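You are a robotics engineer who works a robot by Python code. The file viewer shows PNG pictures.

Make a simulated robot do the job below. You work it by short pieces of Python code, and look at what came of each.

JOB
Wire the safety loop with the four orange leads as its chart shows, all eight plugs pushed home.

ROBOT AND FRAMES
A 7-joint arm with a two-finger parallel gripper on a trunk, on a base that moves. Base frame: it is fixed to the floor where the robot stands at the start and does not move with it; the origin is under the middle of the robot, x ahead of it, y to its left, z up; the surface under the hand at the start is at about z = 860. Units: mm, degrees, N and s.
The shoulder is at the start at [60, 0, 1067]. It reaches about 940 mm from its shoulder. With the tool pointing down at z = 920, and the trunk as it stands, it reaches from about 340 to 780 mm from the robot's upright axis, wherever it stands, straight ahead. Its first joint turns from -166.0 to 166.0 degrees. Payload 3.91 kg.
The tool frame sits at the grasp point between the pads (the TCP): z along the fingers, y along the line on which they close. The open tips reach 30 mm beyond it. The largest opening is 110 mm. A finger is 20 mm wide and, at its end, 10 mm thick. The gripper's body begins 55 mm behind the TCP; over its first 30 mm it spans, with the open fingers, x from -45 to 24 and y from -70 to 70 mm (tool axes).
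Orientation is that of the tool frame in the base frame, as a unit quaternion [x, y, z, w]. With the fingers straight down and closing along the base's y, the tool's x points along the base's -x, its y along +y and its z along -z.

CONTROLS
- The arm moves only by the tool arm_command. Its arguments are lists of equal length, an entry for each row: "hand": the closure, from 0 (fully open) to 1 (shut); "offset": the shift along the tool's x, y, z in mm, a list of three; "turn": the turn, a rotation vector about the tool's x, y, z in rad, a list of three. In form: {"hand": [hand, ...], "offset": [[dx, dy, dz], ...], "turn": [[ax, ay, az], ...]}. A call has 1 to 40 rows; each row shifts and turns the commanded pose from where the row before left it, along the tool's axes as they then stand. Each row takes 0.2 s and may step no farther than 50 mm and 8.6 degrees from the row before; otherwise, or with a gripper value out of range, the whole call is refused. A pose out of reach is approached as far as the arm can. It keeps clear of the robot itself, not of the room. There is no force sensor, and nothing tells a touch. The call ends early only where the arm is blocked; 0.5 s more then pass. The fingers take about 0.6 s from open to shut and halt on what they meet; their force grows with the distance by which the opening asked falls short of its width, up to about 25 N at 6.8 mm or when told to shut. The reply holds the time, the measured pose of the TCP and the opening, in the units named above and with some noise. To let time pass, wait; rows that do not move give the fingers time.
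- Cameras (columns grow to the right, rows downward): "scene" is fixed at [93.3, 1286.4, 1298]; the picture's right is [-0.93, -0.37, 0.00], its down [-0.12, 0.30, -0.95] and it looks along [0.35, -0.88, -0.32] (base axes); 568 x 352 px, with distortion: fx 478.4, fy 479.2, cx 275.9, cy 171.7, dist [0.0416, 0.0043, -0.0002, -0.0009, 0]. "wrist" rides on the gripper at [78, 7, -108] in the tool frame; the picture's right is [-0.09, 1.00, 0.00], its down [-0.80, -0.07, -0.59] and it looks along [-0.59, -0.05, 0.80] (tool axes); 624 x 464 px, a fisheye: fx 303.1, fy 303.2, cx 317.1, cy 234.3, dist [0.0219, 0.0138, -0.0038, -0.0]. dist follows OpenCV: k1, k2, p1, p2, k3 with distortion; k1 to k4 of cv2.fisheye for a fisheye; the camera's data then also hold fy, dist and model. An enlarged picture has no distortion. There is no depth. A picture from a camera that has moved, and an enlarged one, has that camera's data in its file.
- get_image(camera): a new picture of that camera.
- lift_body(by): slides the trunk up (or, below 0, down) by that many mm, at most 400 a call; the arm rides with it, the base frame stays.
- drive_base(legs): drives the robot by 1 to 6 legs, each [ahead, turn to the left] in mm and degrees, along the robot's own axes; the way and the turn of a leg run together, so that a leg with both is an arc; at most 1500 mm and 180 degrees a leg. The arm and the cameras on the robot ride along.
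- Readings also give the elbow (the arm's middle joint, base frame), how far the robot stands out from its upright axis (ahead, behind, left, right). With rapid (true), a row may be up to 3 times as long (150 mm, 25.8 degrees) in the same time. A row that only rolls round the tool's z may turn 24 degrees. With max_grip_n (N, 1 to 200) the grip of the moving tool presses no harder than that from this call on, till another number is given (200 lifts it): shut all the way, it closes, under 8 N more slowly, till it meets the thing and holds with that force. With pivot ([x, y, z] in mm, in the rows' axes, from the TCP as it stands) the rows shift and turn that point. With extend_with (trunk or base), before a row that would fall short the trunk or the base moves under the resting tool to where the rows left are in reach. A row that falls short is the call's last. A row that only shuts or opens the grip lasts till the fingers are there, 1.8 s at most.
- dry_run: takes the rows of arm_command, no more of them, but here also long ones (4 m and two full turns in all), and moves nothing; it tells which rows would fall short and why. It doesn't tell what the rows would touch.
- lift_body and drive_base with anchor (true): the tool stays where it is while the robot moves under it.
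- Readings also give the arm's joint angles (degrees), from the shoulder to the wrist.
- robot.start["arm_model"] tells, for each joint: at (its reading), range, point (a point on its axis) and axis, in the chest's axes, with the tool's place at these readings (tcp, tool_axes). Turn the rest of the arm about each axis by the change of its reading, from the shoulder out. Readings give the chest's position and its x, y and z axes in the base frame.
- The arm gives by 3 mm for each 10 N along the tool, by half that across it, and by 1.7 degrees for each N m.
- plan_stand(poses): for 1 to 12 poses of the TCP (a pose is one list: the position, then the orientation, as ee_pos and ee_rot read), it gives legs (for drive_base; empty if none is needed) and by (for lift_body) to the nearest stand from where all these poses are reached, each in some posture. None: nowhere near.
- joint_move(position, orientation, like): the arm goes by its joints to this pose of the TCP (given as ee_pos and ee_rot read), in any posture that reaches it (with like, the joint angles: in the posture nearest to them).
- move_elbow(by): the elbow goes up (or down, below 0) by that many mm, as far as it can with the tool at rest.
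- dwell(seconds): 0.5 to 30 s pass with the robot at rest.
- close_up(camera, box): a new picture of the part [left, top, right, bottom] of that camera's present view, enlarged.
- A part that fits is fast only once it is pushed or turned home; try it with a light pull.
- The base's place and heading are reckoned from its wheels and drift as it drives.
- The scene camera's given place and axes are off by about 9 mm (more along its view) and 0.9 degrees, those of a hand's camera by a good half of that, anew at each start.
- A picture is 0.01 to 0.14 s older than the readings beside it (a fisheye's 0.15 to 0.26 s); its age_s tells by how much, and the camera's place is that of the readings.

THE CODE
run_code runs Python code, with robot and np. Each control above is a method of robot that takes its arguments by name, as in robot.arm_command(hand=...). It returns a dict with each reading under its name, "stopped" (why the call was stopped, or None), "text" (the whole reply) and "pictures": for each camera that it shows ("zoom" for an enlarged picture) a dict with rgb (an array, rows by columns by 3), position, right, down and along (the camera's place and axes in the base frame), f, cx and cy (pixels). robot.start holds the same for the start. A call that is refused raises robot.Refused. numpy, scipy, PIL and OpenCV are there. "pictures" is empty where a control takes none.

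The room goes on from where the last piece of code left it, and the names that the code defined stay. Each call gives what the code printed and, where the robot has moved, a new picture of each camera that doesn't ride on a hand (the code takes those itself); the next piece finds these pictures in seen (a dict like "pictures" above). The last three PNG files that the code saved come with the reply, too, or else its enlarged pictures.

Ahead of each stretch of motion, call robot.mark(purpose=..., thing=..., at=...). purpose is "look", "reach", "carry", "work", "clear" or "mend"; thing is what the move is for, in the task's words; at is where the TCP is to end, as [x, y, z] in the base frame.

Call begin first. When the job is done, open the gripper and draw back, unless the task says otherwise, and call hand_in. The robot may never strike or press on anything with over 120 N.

Request:
begin()

```text
The code runs in /workdir/runs/start0.
time: 0.0
ee_pos: [451.5, -156.2, 1214.6]
ee_rot: [0.001, 1.0, 0.001, -0.001]
grip_width: 110.1
joint angles: [19.4, 4.8, -2.6, 94.9, 0.2, 80.3, -22.1]
elbow: [124.5, -23.9, 1442.3]
trunk travel left (down, up): [-512.0, 98.0]
robot x, y, heading: [-0.1, 1.3, -0.1]
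stands out: [501.0, 250.0, 270.0, 258.0]
chest position: [1.1, -0.9, 1067.6]
chest axes: [[1.0, 0.0, 0.0], [0.0, 1.0, 0.0], [0.0, 0.0, 1.0]]
at 0 s; pictures: scene
```

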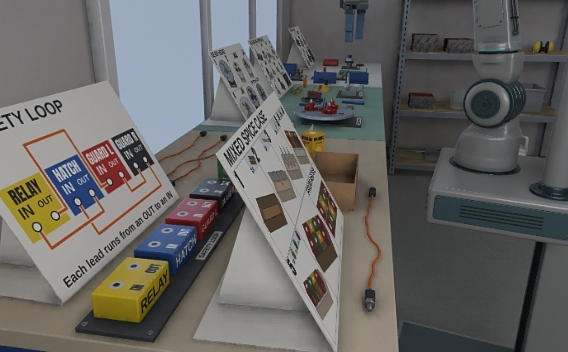

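```python
print(robot.start.keys())
for k,v in robot.start.items():
    if k!='pictures': print(k, v)
from PIL import Image
r=robot.get_image(camera='wrist')
w=r['pictures']['wrist']
print({k:v for k,v in w.items() if k!='rgb'})
Image.fromarray(w['rgb']).save('w0.png')
r=robot.close_up(camera='scene', box=[0,70,200,310])
print({k:v for k,v in r['pictures']['zoom'].items() if k!='rgb'}, r['pictures']['zoom']['rgb'].shape)
Image.fromarray(r['pictures']['zoom']['rgb']).save('z0.png')
r=robot.close_up(camera='scene', box=[60,160,280,350])
Image.fromarray(r['pictures']['zoom']['rgb']).save('z1.png')
```

```text
dict_keys(['stopped', 'text', 'time', 'ee_pos', 'ee_rot', 'grip_width', 'joint angles', 'elbow', 'trunk travel left (down, up)', 'robot x, y, heading', 'stands out', 'chest position', 'chest axes', 'pictures', 'arm_model'])
stopped None
text time: 0.0
ee_pos: [451.5, -156.2, 1214.6]
ee_rot: [0.001, 1.0, 0.001, -0.001]
grip_width: 110.1
joint angles: [19.4, 4.8, -2.6, 94.9, 0.2, 80.3, -22.1]
elbow: [124.5, -23.9, 1442.3]
trunk travel left (down, up): [-512.0, 98.0]
robot x, y, heading: [-0.1, 1.3, -0.1]
stands out: [501.0, 250.0, 270.0, 258.0]
chest position: [1.1, -0.9, 1067.6]
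chest axes: [[1.0, 0.0, 0.0], [0.0, 1.0, 0.0], [0.0, 0.0, 1.0]]
time 0.0
ee_pos [451.5, -156.2, 1214.6]
ee_rot [0.001, 1.0, 0.001, -0.001]
grip_width 110.1
joint angles [19.4, 4.8, -2.6, 94.9, 0.2, 80.3, -22.1]
elbow [124.5, -23.9, 1442.3]
trunk travel left (down, up) [-512.0, 98.0]
robot x, y, heading [-0.1, 1.3, -0.1]
stands out [501.0, 250.0, 270.0, 258.0]
chest position [1.1, -0.9, 1067.6]
chest axes [[1.0, 0.0, 0.0], [0.0, 1.0, 0.0], [0.0, 0.0, 1.0]]
arm_model {'at': [19.43, 4.84, -2.63, 94.9, 0.22, 80.27, -22.09], 'range': [[-164.0, 164.0], [-84.0, 118.0], [-147.0, 147.0], [2.0, 147.0], [-164.0, 164.0], [-115.0, 115.0], [-172.0, 172.0]], 'point': [[60.0, 0.0, -159.9], [60.0, 0.0, 0.1], [69.0, -3.2, 113.7], [125.1, -24.9, 375.5], [233.4, -68.6, 393.8], [450.7, -156.8, 353.6], [450.7, -156.8, 283.6]], 'axis': [[0.0, 0.0, -1.0], [0.3326, 0.9431, 0.0], [0.0795, -0.0281, 0.9964], [0.3753, 0.9269, -0.0038], [0.9133, -0.3705, -0.1691], [0.3759, 0.9267, 0.0], [0.0, 0.0, -1.0]], 'slides': [False, False, False, False, False, False, False], 'tcp': [450.7, -156.8, 148.6], 'tool_axes': [[-1.0, -0.0001, 0.0], [-0.0001, 1.0, 0.0], [0.0, 0.0, -1.0]]}
{'position': array([ 371.8, -149.8, 1323.5]), 'right': array([ 8.740e-02,  9.961e-01, -6.000e-04]), 'down': array([ 0.8012, -0.0699,  0.5943]), 'along': array([ 0.592 , -0.0524, -0.8042]), 'f': 303.1, 'cx': 317.1, 'cy': 234.3, 'fy': 303.2, 'dist': array([ 0.0219,  0.0138, -0.0038, -0.    ]), 'model': 'fisheye', 'age_s': 0.184}
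{'position': array([  93.3, 1286.4, 1298. ]), 'right': array([-0.9302, -0.367 ,  0.    ]), 'down': array([-0.1183,  0.2998, -0.9466]), 'along': array([ 0.3474, -0.8806, -0.3223]), 'f': 703.7, 'cx': 430.9, 'cy': 148.7, 'age_s': 0.074} (351, 568, 3)
at 0 s; pictures: w0.png, z0.png, z1.png
```

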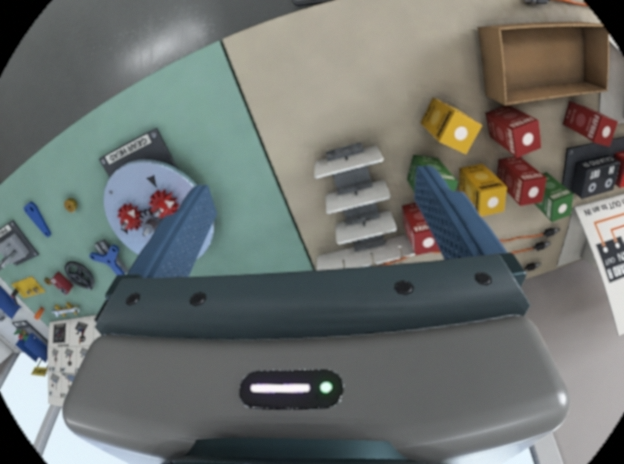

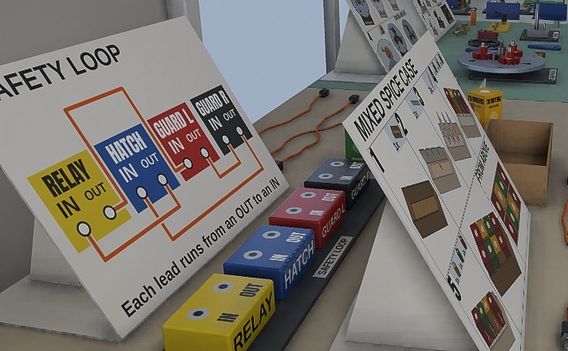

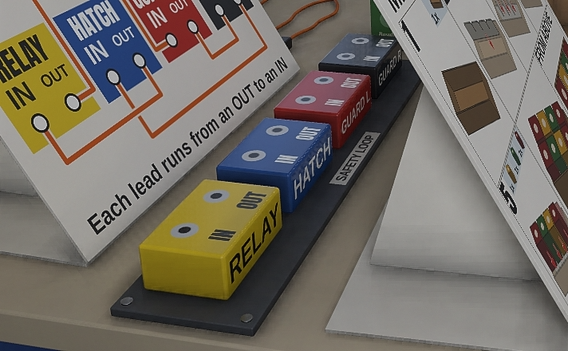

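```python
def zoom(cam, box, name, up=2):
    r=robot.close_up(camera=cam, box=box)
    z=r['pictures']['zoom']
    im=Image.fromarray(z['rgb'])
    if up!=1: im=im.resize((im.width*up, im.height*up), Image.LANCZOS)
    im.save(name)
    return z
zA=zoom('scene',[0,110,180,270],'z0.png')
zB=zoom('scene',[140,110,260,200],'z1.png')
zC=zoom('scene',[310,170,430,330],'z2.png')
for z in (zA,zB,zC): print({k:v for k,v in z.items() if k!='rgb'}, z['rgb'].shape)
```

```text
{'position': array([  93.3, 1286.4, 1298. ]), 'right': array([-0.9302, -0.367 ,  0.    ]), 'down': array([-0.1183,  0.2998, -0.9466]), 'along': array([ 0.3474, -0.8806, -0.3223]), 'f': 1054.9, 'cx': 646.0, 'cy': 135.3, 'age_s': 0.074} (351, 568, 3)
{'position': array([  93.3, 1286.4, 1298. ]), 'right': array([-0.9302, -0.367 ,  0.    ]), 'down': array([-0.1183,  0.2998, -0.9466]), 'along': array([ 0.3474, -0.8806, -0.3223]), 'f': 1869.9, 'cx': 579.4, 'cy': 240.6, 'age_s': 0.074} (351, 568, 3)
{'position': array([  93.3, 1286.4, 1298. ]), 'right': array([-0.9302, -0.367 ,  0.    ]), 'down': array([-0.1183,  0.2998, -0.9466]), 'along': array([ 0.3474, -0.8806, -0.3223]), 'f': 1055.9, 'cx': 76.9, 'cy': 3.7, 'age_s': 0.074} (351, 568, 3)
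at 0 s; pictures: z0.png, z1.png, z2.png
```

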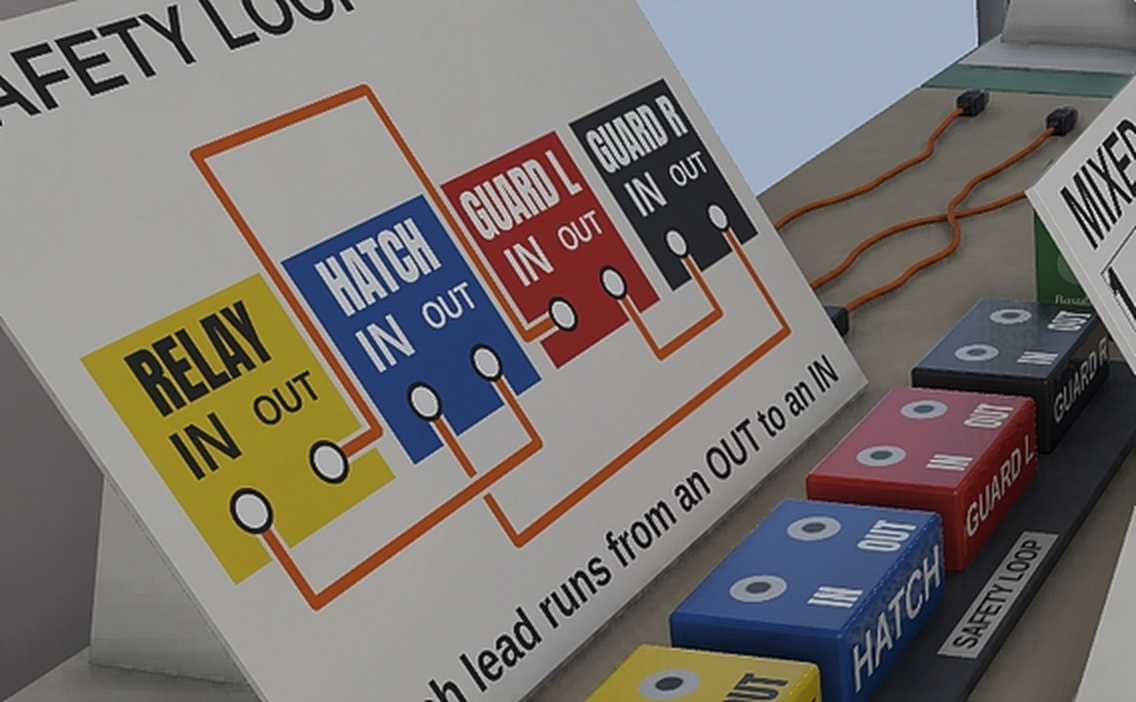

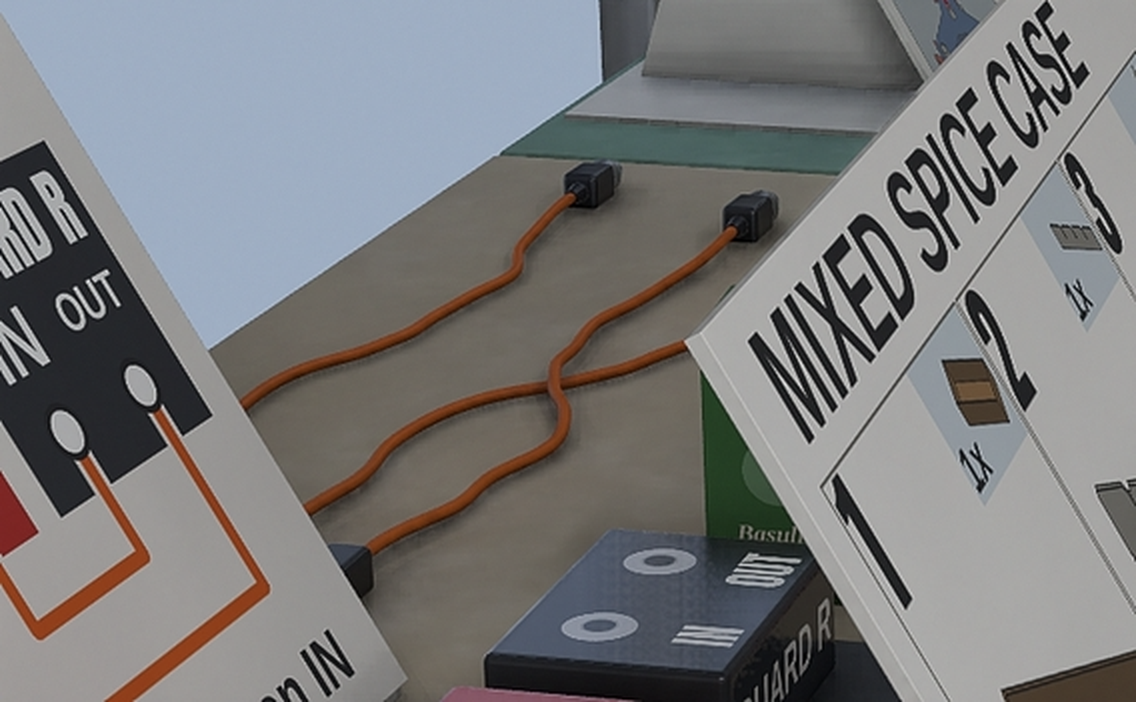

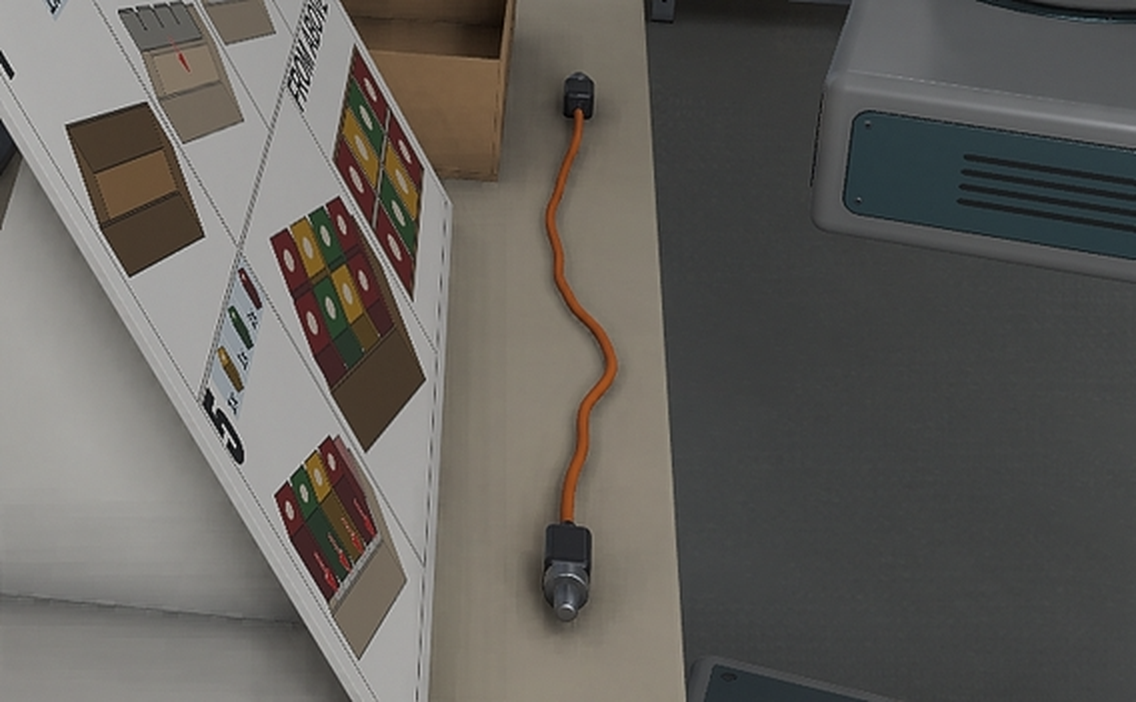

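```python
import cv2
from scipy.spatial.transform import Rotation as R
np.set_printoptions(precision=1, suppress=True, linewidth=150)
def ray(p,u,v):
    x=(u-p['cx'])/p['f']; y=(v-p['cy'])/p.get('fy',p['f'])
    if p.get('model')=='fisheye':
        td=np.hypot(x,y); k=p['dist']; t=td
        for _ in range(20):
            t=td/(1+k[0]*t**2+k[1]*t**4+k[2]*t**6+k[3]*t**8)
        d=np.array([x/td*np.sin(t), y/td*np.sin(t), np.cos(t)]) if td>1e-9 else np.array([0,0,1.])
    elif 'dist' in p:
        K=np.array([[p['f'],0,p['cx']],[0,p['fy'],p['cy']],[0,0,1]])
        q=cv2.undistortPoints(np.array([[[u,v]]],float),K,np.array(p['dist']))[0,0]
        d=np.array([q[0],q[1],1])
    else: d=np.array([x,y,1.])
    d=d[0]*p['right']+d[1]*p['down']+d[2]*p['along']
    return np.array(p['position']), d/np.linalg.norm(d)
def onz(p,u,v,z):
    o,d=ray(p,u,v); return o+d*(z-o[2])/d[2]
def proj(p,P):
    d=np.array(P,float)-p['position']; c=np.array([d@p['right'],d@p['down'],d@p['along']])
    if p.get('model')=='fisheye':
        r=np.hypot(c[0],c[1]); t=np.arctan2(r,c[2]); k=p['dist']
        td=t*(1+k[0]*t**2+k[1]*t**4+k[2]*t**6+k[3]*t**8)
        return np.array([p['cx']+p['f']*td*c[0]/r, p['cy']+p['fy']*td*c[1]/r])
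    if 'dist' in p:
        K=np.array([[p['f'],0,p['cx']],[0,p['fy'],p['cy']],[0,0,1]])
        return cv2.projectPoints(c[None],np.zeros(3),np.zeros(3),K,np.array(p['dist']))[0][0,0]
    return np.array([p['cx']+p['f']*c[0]/c[2], p['cy']+p['f']*c[1]/c[2]])
def tri(obs):
    A=np.zeros((3,3)); b=np.zeros(3); rs=[]
    for p,u,v in obs:
        o,d=ray(p,u,v); M=np.eye(3)-np.outer(d,d); A+=M; b+=M@o; rs.append((o,M))
    X=np.linalg.solve(A,b)
    return X,[round(float(np.linalg.norm(M@(X-o))),2) for o,M in rs]
S=robot.start['pictures']['scene']
def hz(z,u,v,h,up=2): return onz(z,(u+.5)/up-.5,(v+.5)/up-.5,h)
print('front lead', hz(zC,567,545,868), hz(zC,566,612,868), hz(zC,579,98,868))
print('edge', hz(zC,686,700,860), hz(zC,645,0,860))
print('back plugs', hz(zB,592,186,868), hz(zB,750,217,868), hz(zB,350,568,868))
print('far edge', hz(zB,500,155,860), hz(zB,215,345,860))
for h in (890,900,910):
  print(h,[hz(zA,*uv,h) for uv in [(667,684),(758,588),(814,527),(880,456),(924,409),(977,352),(1010,316)]])
for n,uv in dict(plateA=(76,330),plateB=(156,340),chartbaseL=(193,338),chartBot=(335,351),chartBotFar=(343,212),boxNear=(355,210),loopchart_nearbot=(62,304),loopchart_farbot=(177,196)).items():
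    print(n,onz(S,*uv,860))
for n,uv in dict(yel=(461,133),r1=(530,137),y2=(494,203),r2=(535,193),g=(563,208),r3=(606,131),r4=(430,243)).items():
    print(n,onz(w,*uv,950))
for n,uv in dict(p1=(551,232),p2=(541,246),p3=(533,266),p4=(535,2)).items():
    print(n,onz(w,*uv,868))
zw=zoom('wrist',[440,0,624,140],'z0.png')
zw2=zoom('wrist',[470,140,624,300],'z1.png')
zw3=zoom('wrist',[290,80,520,290],'z2.png')
```

```text
front lead [196.8 617.3 868. ] [189.2 658.2 868. ] [277.4 170.  868. ]
edge [144.8 680.7 860. ] [274.3 -42.3 860. ]
back plugs [ 958.4 -188.3  868. ] [ 864.  -164.9  868. ] [775.5 294.  868. ]
far edge [1047.  -252.9  860. ] [986.4  70.1 860. ]
890 [array([575.6, 713.2, 890. ]), array([589.8, 634.1, 890. ]), array([601.1, 576.1, 890. ]), array([615.7, 498.5, 890. ]), array([626.6, 440.1, 890. ]), array([641.7, 360. , 890. ]), array([652.6, 303.4, 890. ])]
900 [array([563.8, 727.2, 900. ]), array([577.7, 650.1, 900. ]), array([588.6, 593.5, 900. ]), array([602.9, 517.8, 900. ]), array([613.5, 460.8, 900. ]), array([628.2, 382.7, 900. ]), array([638.9, 327.5, 900. ])]
910 [array([552. , 741.3, 910. ]), array([565.5, 666.1, 910. ]), array([576.2, 610.9, 910. ]), array([590.1, 537.2, 910. ]), array([600.4, 481.6, 910. ]), array([614.8, 405.4, 910. ]), array([625.2, 351.6, 910. ])]
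plateA [573.8 848.3 860. ]
plateB [454.2 826.4 860. ]
chartbaseL [408.4 804.3 860. ]
chartBot [216.1 757.6 860. ]
chartBotFar [319. 298. 860.]
boxNear [296.2 276.6 860. ]
loopchart_nearbot [640.9 806.  860. ]
loopchart_farbot [724.2 352.  860. ]
yel [495.2  33.  950. ]
r1 [498.  150.6 950. ]
y2 [609.7 110.5 950. ]
r2 [593.9 189.5 950. ]
g [626.7 269.6 950. ]
r3 [477.1 319.5 950. ]
r4 [680.5   8.5 950. ]
p1 [747.  352.4 868. ]
p2 [786.4 338.2 868. ]
p3 [849.6 340.2 868. ]
p4 [294.4 192.7 868. ]
at 0 s; pictures: z0.png, z1.png, z2.png
```

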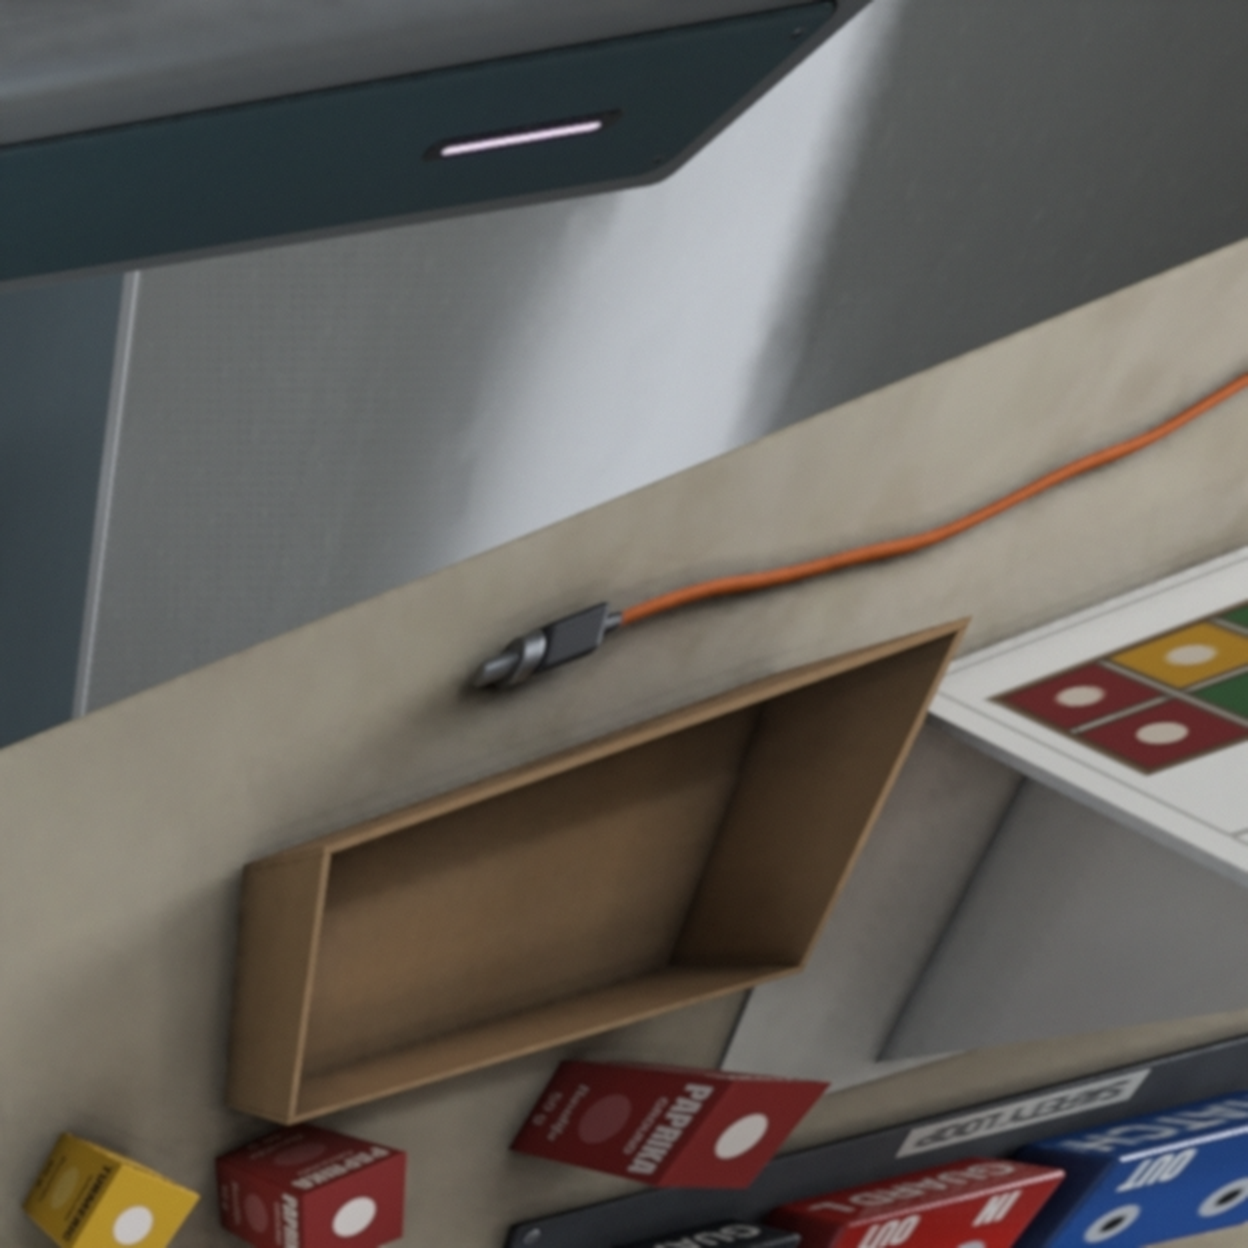

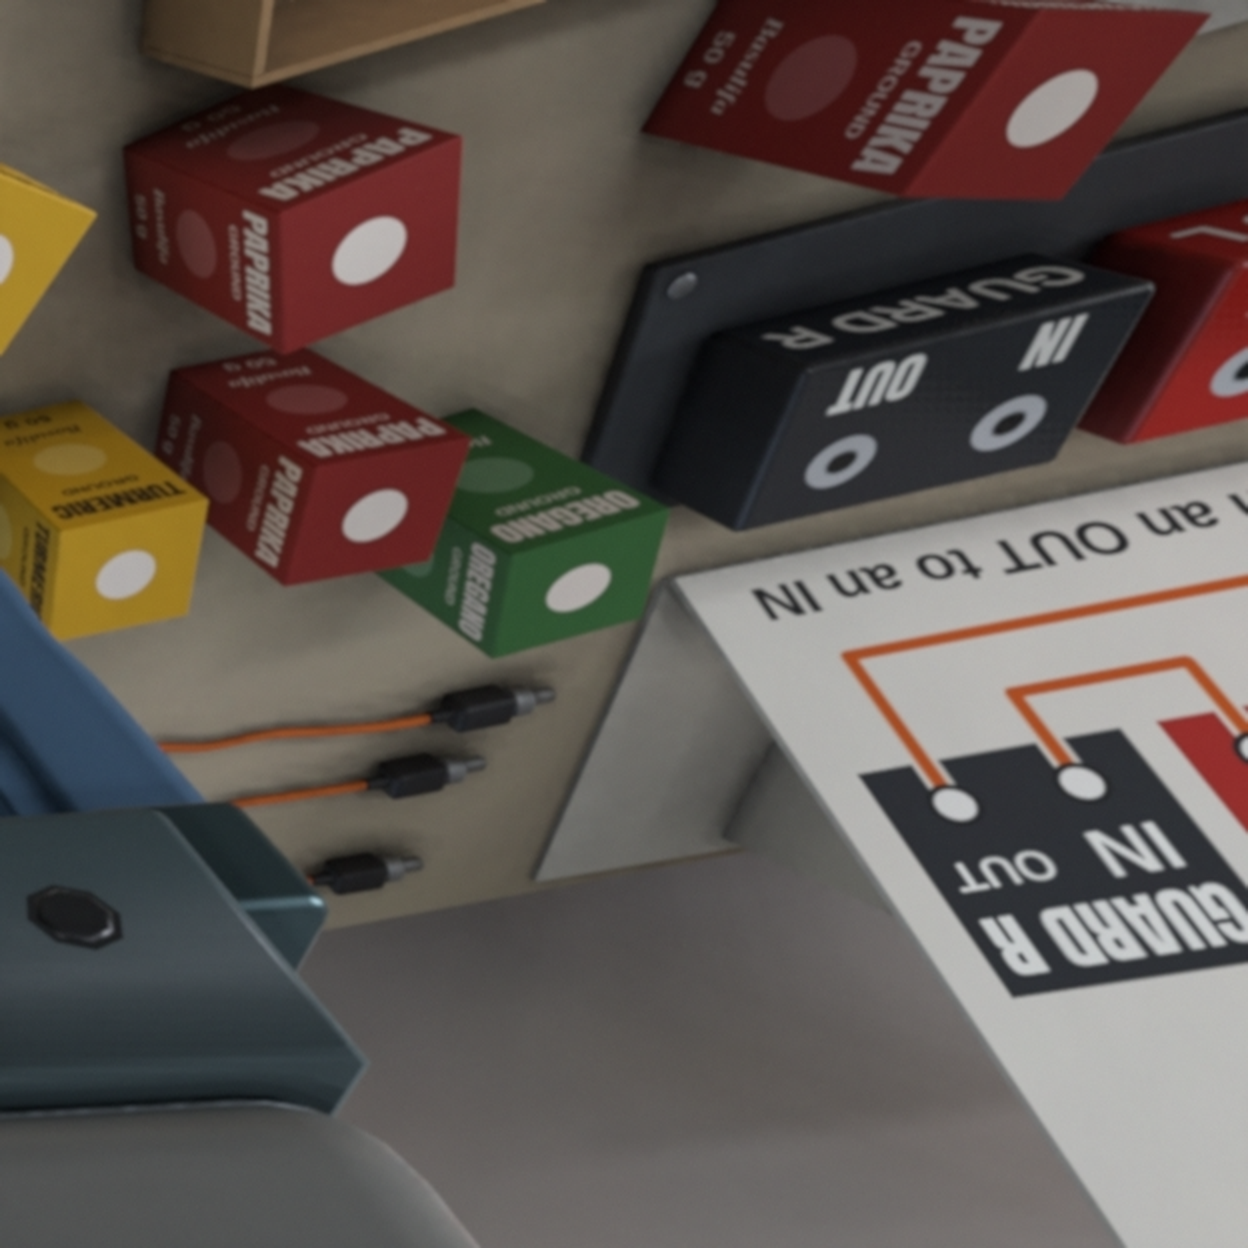

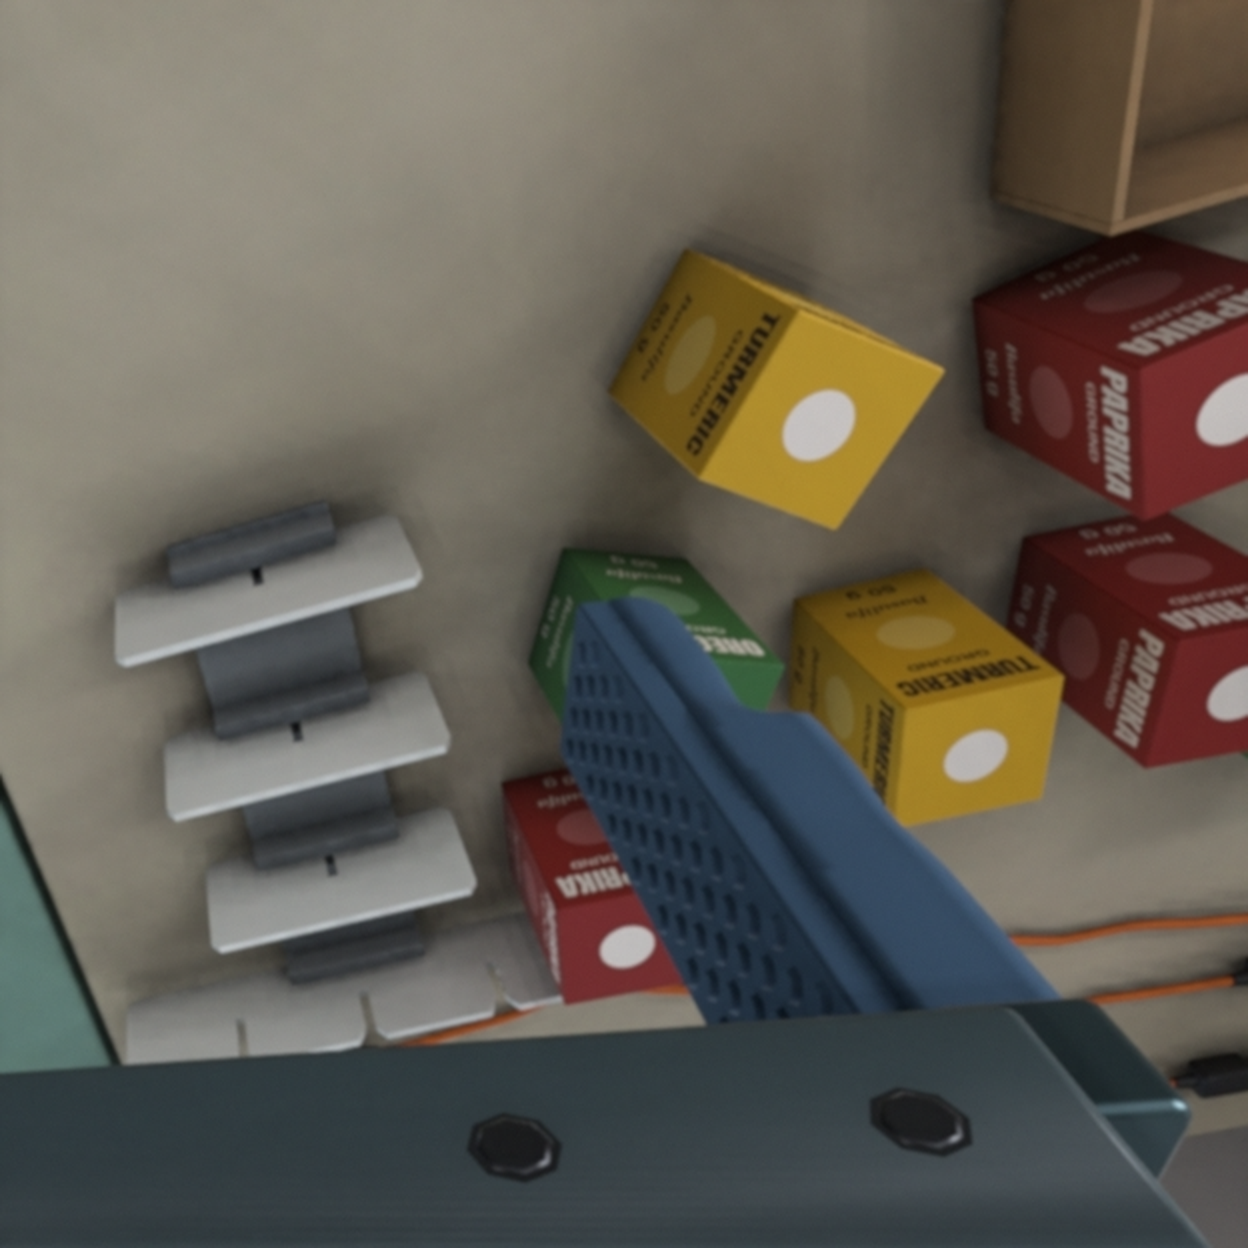

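```python
def U(p,u,v,up=2): return (p,(u+.5)/up-.5,(v+.5)/up-.5)
pairs={'GRout':[U(zA,1010,316),U(zw2,841,461)],'GRin':[U(zA,977,352),U(zw2,1008,423)],
'Hout':[U(zA,814,527),U(zw,1113,1223)],'Hin':[U(zA,758,588),U(zw,1230,1197)],
'fplug':[U(zC,579,98),U(zw,577,635)],'cGRo':[U(zA,717,216),U(zw2,954,804)],'cGRi':[U(zA,677,243),U(zw2,1081,783)],
'chartcorner':[U(zA,868,384),U(zw2,675,578)],'boxcorner':[U(zC,500,58),U(zw,969,619)]}
for k,o in pairs.items(): print(k,*tri(o))
zD=zoom('scene',[400,130,568,352],'z0.png')
zE=zoom('scene',[320,0,568,180],'z1.png')
zF=zoom('wrist',[230,0,560,100],'z2.png')
```

```text
GRout [608.  375.7 917.7] [4.09, 4.09]
GRin [598.6 426.5 916.8] [4.35, 4.35]
Hout [562.5 622.6 913.4] [6.17, 6.17]
Hin [552.9 675.5 912.5] [6.26, 6.26]
fplug [280.6 198.3 878. ] [7.74, 7.74]
cGRo [733.7 443.6 973.7] [8.22, 8.22]
cGRi [727.1 485.1 972.9] [7.95, 7.95]
chartcorner [683.9 396.1 875. ] [5.07, 5.07]
boxcorner [302.2 296.3 932.3] [4.84, 4.84]
at 0 s; pictures: z0.png, z1.png, z2.png
```

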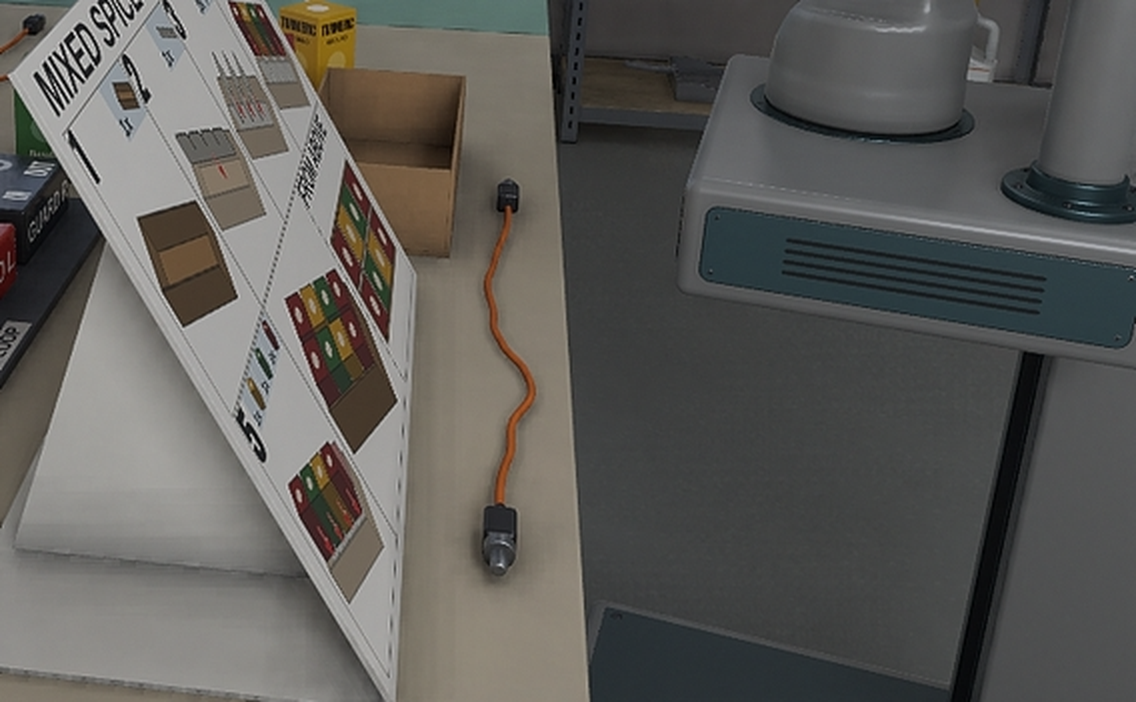

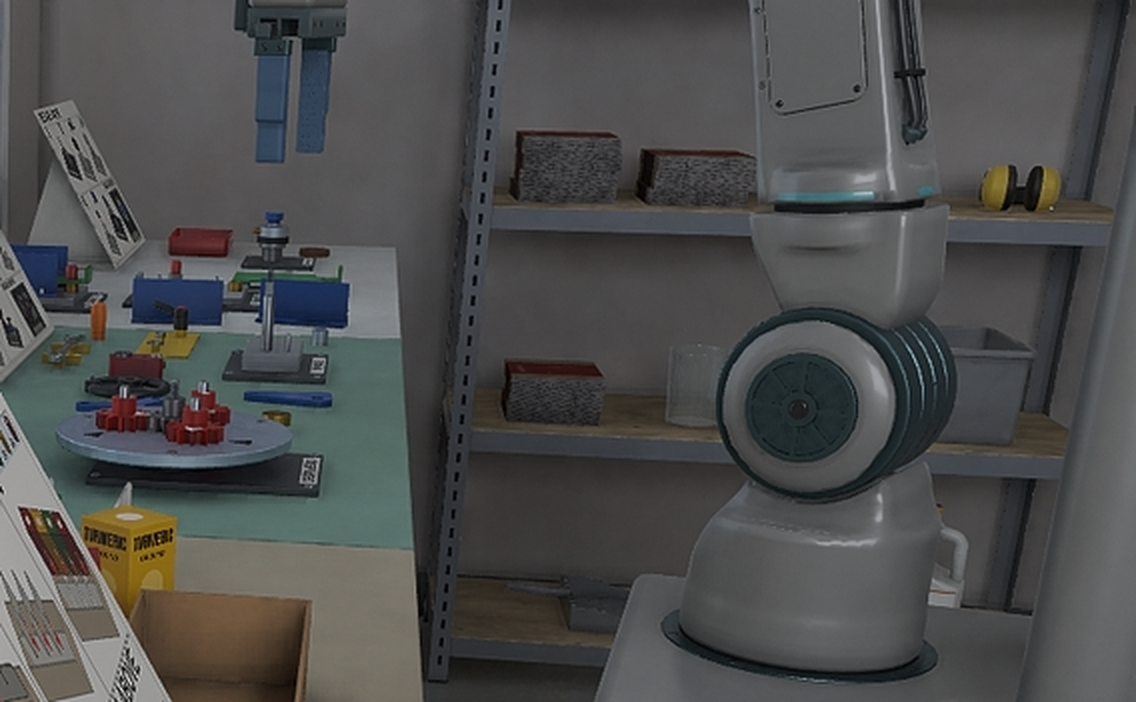

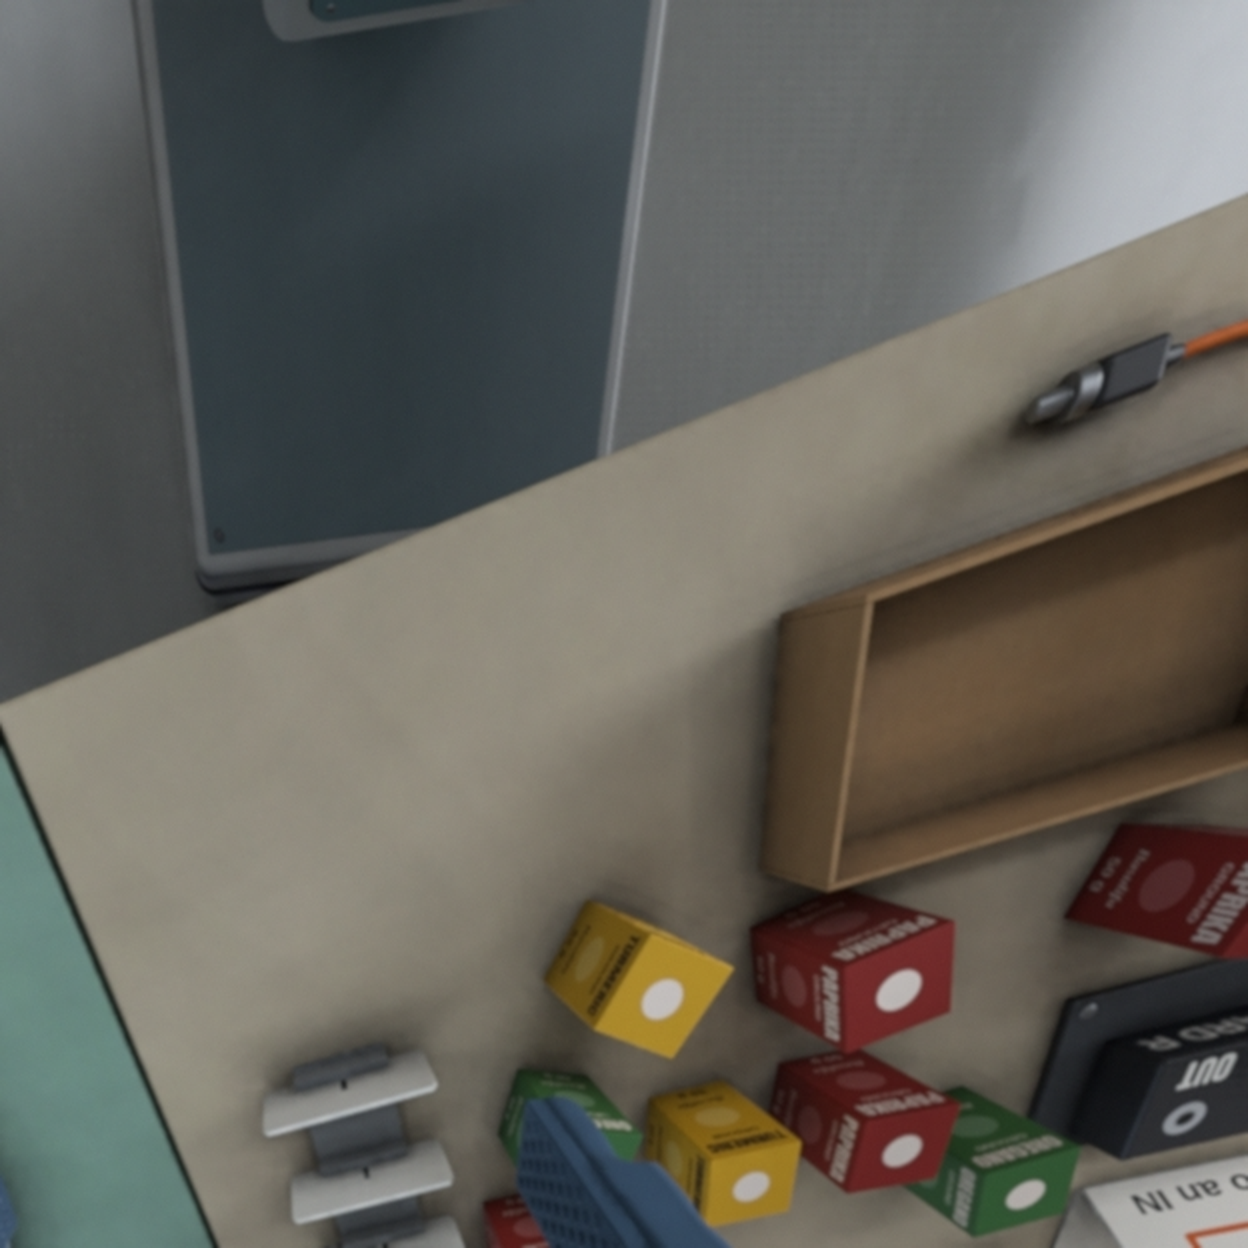

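```python
from scipy.optimize import least_squares
def adj(p,dp,dr):
    q=dict(p); M=R.from_rotvec(dr).as_matrix()
    q['position']=np.array(p['position'])+dp
    for k in ('right','down','along'): q[k]=M@np.array(p[k])
    return q
pairs2=dict(pairs)
pairs2['edgegreen']=[U(zD,549,35),U(zF,0,706)]
pairs2['boxfar']=[U(zD,466,75),U(zF,869,597)]
pairs2['yeltop']=[U(zE,129,516),U(zw3,819,425)]
known={'chartcorner':863,'fplug':872,'edgegreen':860}
fingers=[(U(zE,270,163),[451.5,-156.2+65,1184.6]),(U(zE,310,154),[451.5,-156.2-55,1184.6])]
names=list(pairs2)
def res(x):
    r=[x[0:3]/7,x[3:6]/np.radians(.7),x[6:9]/4,x[9:12]/np.radians(.4)]
    for i,k in enumerate(names):
        X=x[12+3*i:15+3*i]
        for j,(p,u,v) in enumerate(pairs2[k]):
            q=adj(p,x[6*j:6*j+3],x[6*j+3:6*j+6]); r.append((proj(q,X)-[u,v])/1.5)
        if k in known: r.append([(X[2]-known[k])/3])
    for (p,u,v),X in fingers:
        r.append((proj(adj(p,x[0:3],x[3:6]),X)-[u,v])/1.5)
    return np.concatenate(r)
x0=np.r_[np.zeros(12),np.concatenate([tri(pairs2[k])[0] for k in names])]
s=least_squares(res,x0); x=s.x
print(s.cost,x[:3],np.degrees(x[3:6]),x[6:9],np.degrees(x[9:12]))
P={k:x[12+3*i:15+3*i] for i,k in enumerate(names)}
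d=P['Hin']-P['GRout']; ANG=np.arctan2(-d[0],d[1]); print(np.degrees(ANG))
def uv(X): 
    c,s_=np.cos(ANG),np.sin(ANG); return np.array([c*X[0]+s_*X[1],-s_*X[0]+c*X[1],X[2]])
def xy(X):
    c,s_=np.cos(ANG),np.sin(ANG); return np.array([c*X[0]-s_*X[1],s_*X[0]+c*X[1],X[2]])
for k in P: print(k,P[k],uv(P[k]))
sc=lambda p: adj(p,x_sc[0:3],x_sc[3:6]); x_sc=x[:12].copy()
wc0=lambda p: adj(p,x_sc[6:9],x_sc[9:12])
def onv(p,u,v,vv):
    o,d=ray(p,u,v); o=uv(o); d=uv(d); return o+d*(vv-o[1])/d[1]
S2=sc(S)
for n,q in dict(plateA=(76,330),plateB=(156,340),chartbaseL=(193,338),chartBot=(336,352),chartBotFar=(343,212),boxNear=(355,210),loopchart_nearbot=(62,304),loopchart_farbot=(177,196)).items():
    print(n,uv(onz(S2,*q,862)))
vb=uv(onz(S2,336,352,862))[1]; print('spice top',onv(S2,216,153,vb), onv(S2,274,91,uv(onz(S2,343,212,862))[1]))
print('loop top',onv(S2,108,81,uv(onz(S2,177,196,862))[1]))
print('front lead',[uv(hz(sc(zC),*q,870)) for q in [(567,545),(566,612),(579,98)]])
print('edge', uv(hz(sc(zC),686,700,860)), uv(hz(sc(zC),645,0,860)))
print('back plugs',[uv(hz(sc(zB),*q,870)) for q in [(592,186),(750,217),(350,568)]])
print('far edge', uv(hz(sc(zB),500,155,860)), uv(hz(sc(zB),215,345,860)))
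print('back near plugs',[uv(hz(wc0(zw2),*q,870)) for q in [(480,708),(555,695),(410,776),(485,764),(355,874),(423,864)]])
print('chart foot',[uv(hz(wc0(zw2),*q,861)) for q in [(675,578),(537,880)]])
print('spice bases',[uv(hz(wc0(zw2),*q,860)) for q in [(642,130),(125,148),(172,372),(473,408)]])
print('chest',[ (onz(S2,*q,907)) for q in [(429,186),(443,149)]])
```

```text
6.5846253999139375 [ 2.2 -4.3 -2.3] [0.6 0.8 1.4] [3.4 2.8 3.2] [ 0.3 -0.2 -0.3]
11.609887239011135
GRout [622.2 399.8 906.3] [689.9 266.4 906.3]
GRin [611.5 450.7 906.8] [689.7 318.4 906.8]
Hout [571.7 644.8 907.8] [689.7 516.6 907.8]
Hin [561.1 696.7 907.9] [689.9 569.6 907.9]
fplug [292.6 216.3 869.1] [330.1 153.  869.1]
cGRo [749.7 466.3 962.8] [828.2 305.9 962.8]
cGRi [742.1 507.8 963.1] [829.1 348.  963.1]
chartcorner [699.4 418.8 862.8] [769.4 269.5 862.8]
boxcorner [312.4 319.1 924.2] [370.2 249.7 924.2]
edgegreen [ 355.6 -278.4  859.3] [ 292.3 -344.3  859.3]
boxfar [356.6 101.1 923.3] [369.6  27.3 923.3]
yeltop [504.   40.9 948.1] [501.9 -61.4 948.1]
plateA [727.6 743.2 862. ]
plateB [611.  741.3 862. ]
chartbaseL [563.8 727.7 862. ]
chartBot [371.  715.3 862. ]
chartBotFar [390.8 268.5 862. ]
boxNear [365.6 252.  862. ]
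loopchart_nearbot [782.7 693.2 862. ]
loopchart_farbot [778.4 261.6 862. ]
spice top [ 526.8  715.3 1123.9] [ 547.   268.5 1119.8]
loop top [ 921.8  261.6 1123. ]
front lead [array([329.7, 584.5, 870. ]), array([329.5, 624.2, 870. ]), array([329.7, 157.1, 870. ])]
edge [290.4 649.3 860. ] [290.4 -43.5 860. ]
back plugs [array([ 894.8, -252.5,  870. ]), array([ 813.8, -220.4,  870. ]), array([814.8, 202.6, 870. ])]
far edge [ 966.2 -329.1  860. ] [969.7 -33.8 860. ]
back near plugs [array([816.3, 198.1, 870. ]), array([818.2, 229.6, 870. ]), array([852.2, 175.5, 870. ]), array([854.7, 208.7, 870. ]), array([917. , 162.3, 870. ]), array([919.6, 194.6, 870. ])]
chart foot [array([771.3, 271.4, 861. ]), array([962.1, 263.8, 861. ])]
spice bases [array([559.7, 199.1, 860. ]), array([512.5,  24.5, 860. ]), array([605.6,  49. , 860. ]), array([657.4, 167.1, 860. ])]
chest [array([166. , 223.3, 907. ]), array([162.3, -90.2, 907. ])]
at 0 s; pictures: none, as the robot has not moved
```

```python
for h in (150,200,250,300,350):
    print(h,[hz(wc0(zF),*q,h) for q in [(200,575),(135,0),(612,450),(668,0)]], hz(sc(zD),598,600,h))
print('chest',[hz(wc0(zF),*q,907) for q in [(275,40)]],[hz(wc0(zw),*q,827) for q in [(660,182)]],[hz(wc0(zw),*q,907) for q in [(860,0)]])
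print('column', [ (lambda o,d:o+d*(100-o[1])/d[1])(*ray(*U(sc(zD),*q))) for q in [(1020,352),(950,700),(680,290)]])
print('table end',[uv(onz(S2,*q,860)) for q in [(0,318),(150,351)]])
AM=robot.start['arm_model']
JP=np.array(AM['point']); JA=np.array(AM['axis']); JA/=np.linalg.norm(JA,axis=1)[:,None]; J0=np.array(AM['at']); JR=np.array(AM['range'])
T0=np.array(AM['tcp']); R0=np.array(AM['tool_axes']).T
def fk(q):
    M=np.eye(3); t=np.zeros(3); pts=[]
    for i in range(7):
        pts.append(M@JP[i]+t)
        Ri=R.from_rotvec(JA[i]*np.radians(q[i]-J0[i])).as_matrix()
        t=M@(JP[i]-Ri@JP[i])+t; M=M@Ri
    return M@T0+t, M@R0, np.array(pts)
print(fk(np.zeros(7)))
for e in (2,5,10,15,20,30): print(e,np.linalg.norm(fk([0,0,0,e,0,0,0])[2][5]-JP[1]))
zG=zoom('scene',[0,260,160,352],'z0.png')
zH=zoom('scene',[380,250,568,352],'z1.png')
zI=zoom('scene',[320,0,390,50],'z2.png')
```

```text
150 [array([ 229.4, -208.9,  150. ]), array([-137.9, -210.7,  150. ]), array([172.2, 251.6, 150. ]), array([-96. , 251.4, 150. ])] [ 245.6 -331.8  150. ]
200 [array([ 235.6, -206.3,  200. ]), array([-116.1, -208. ,  200. ]), array([180.8, 234.6, 200. ]), array([-76. , 234.5, 200. ])] [ 239.1 -261.3  200. ]
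250 [array([ 241.8, -203.7,  250. ]), array([ -94.3, -205.3,  250. ]), array([189.4, 217.7, 250. ]), array([-56. , 217.5, 250. ])] [ 232.5 -190.9  250. ]
300 [array([ 248., -201.,  300.]), array([ -72.5, -202.6,  300. ]), array([198. , 200.8, 300. ]), array([-35.9, 200.6, 300. ])] [ 226.  -120.5  300. ]
350 [array([ 254.2, -198.4,  350. ]), array([ -50.7, -199.9,  350. ]), array([206.7, 183.8, 350. ]), array([-15.9, 183.7, 350. ])] [219.4 -50.1 350. ]
chest [array([ 203. , -127.1,  907. ])] [array([170. , 213.3, 827. ])] [array([178.7, 195.3, 907. ])]
column [array([-76.7, 100. , 762.2]), array([-79.5, 100. , 443.9]), array([169.7, 100. , 765.5])]
table end [array([850. , 737.1, 860. ]), array([610.7, 760.5, 860. ])]
(array([ 60. ,  -0.1, 935. ]), array([[ 1., -0., -0.],
       [ 0.,  1., -0.],
       [ 0.,  0.,  1.]]), array([[  60. ,    0. , -159.9],
       [  60. ,    0. ,    0.1],
       [  59.9,   -0. ,  114.1],
       [  97.8,   -0.1,  380. ],
       [  60. ,   -0. ,  492. ],
       [  60. ,   -0.1,  730. ],
       [  60. ,   -0.1,  800. ]]))
2 731.0951985506895
5 732.4912609122675
10 733.7039859419033
15 733.5223743241445
20 731.9467734858569
30 724.6283224472237
at 0 s; pictures: z0.png, z1.png, z2.png
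```

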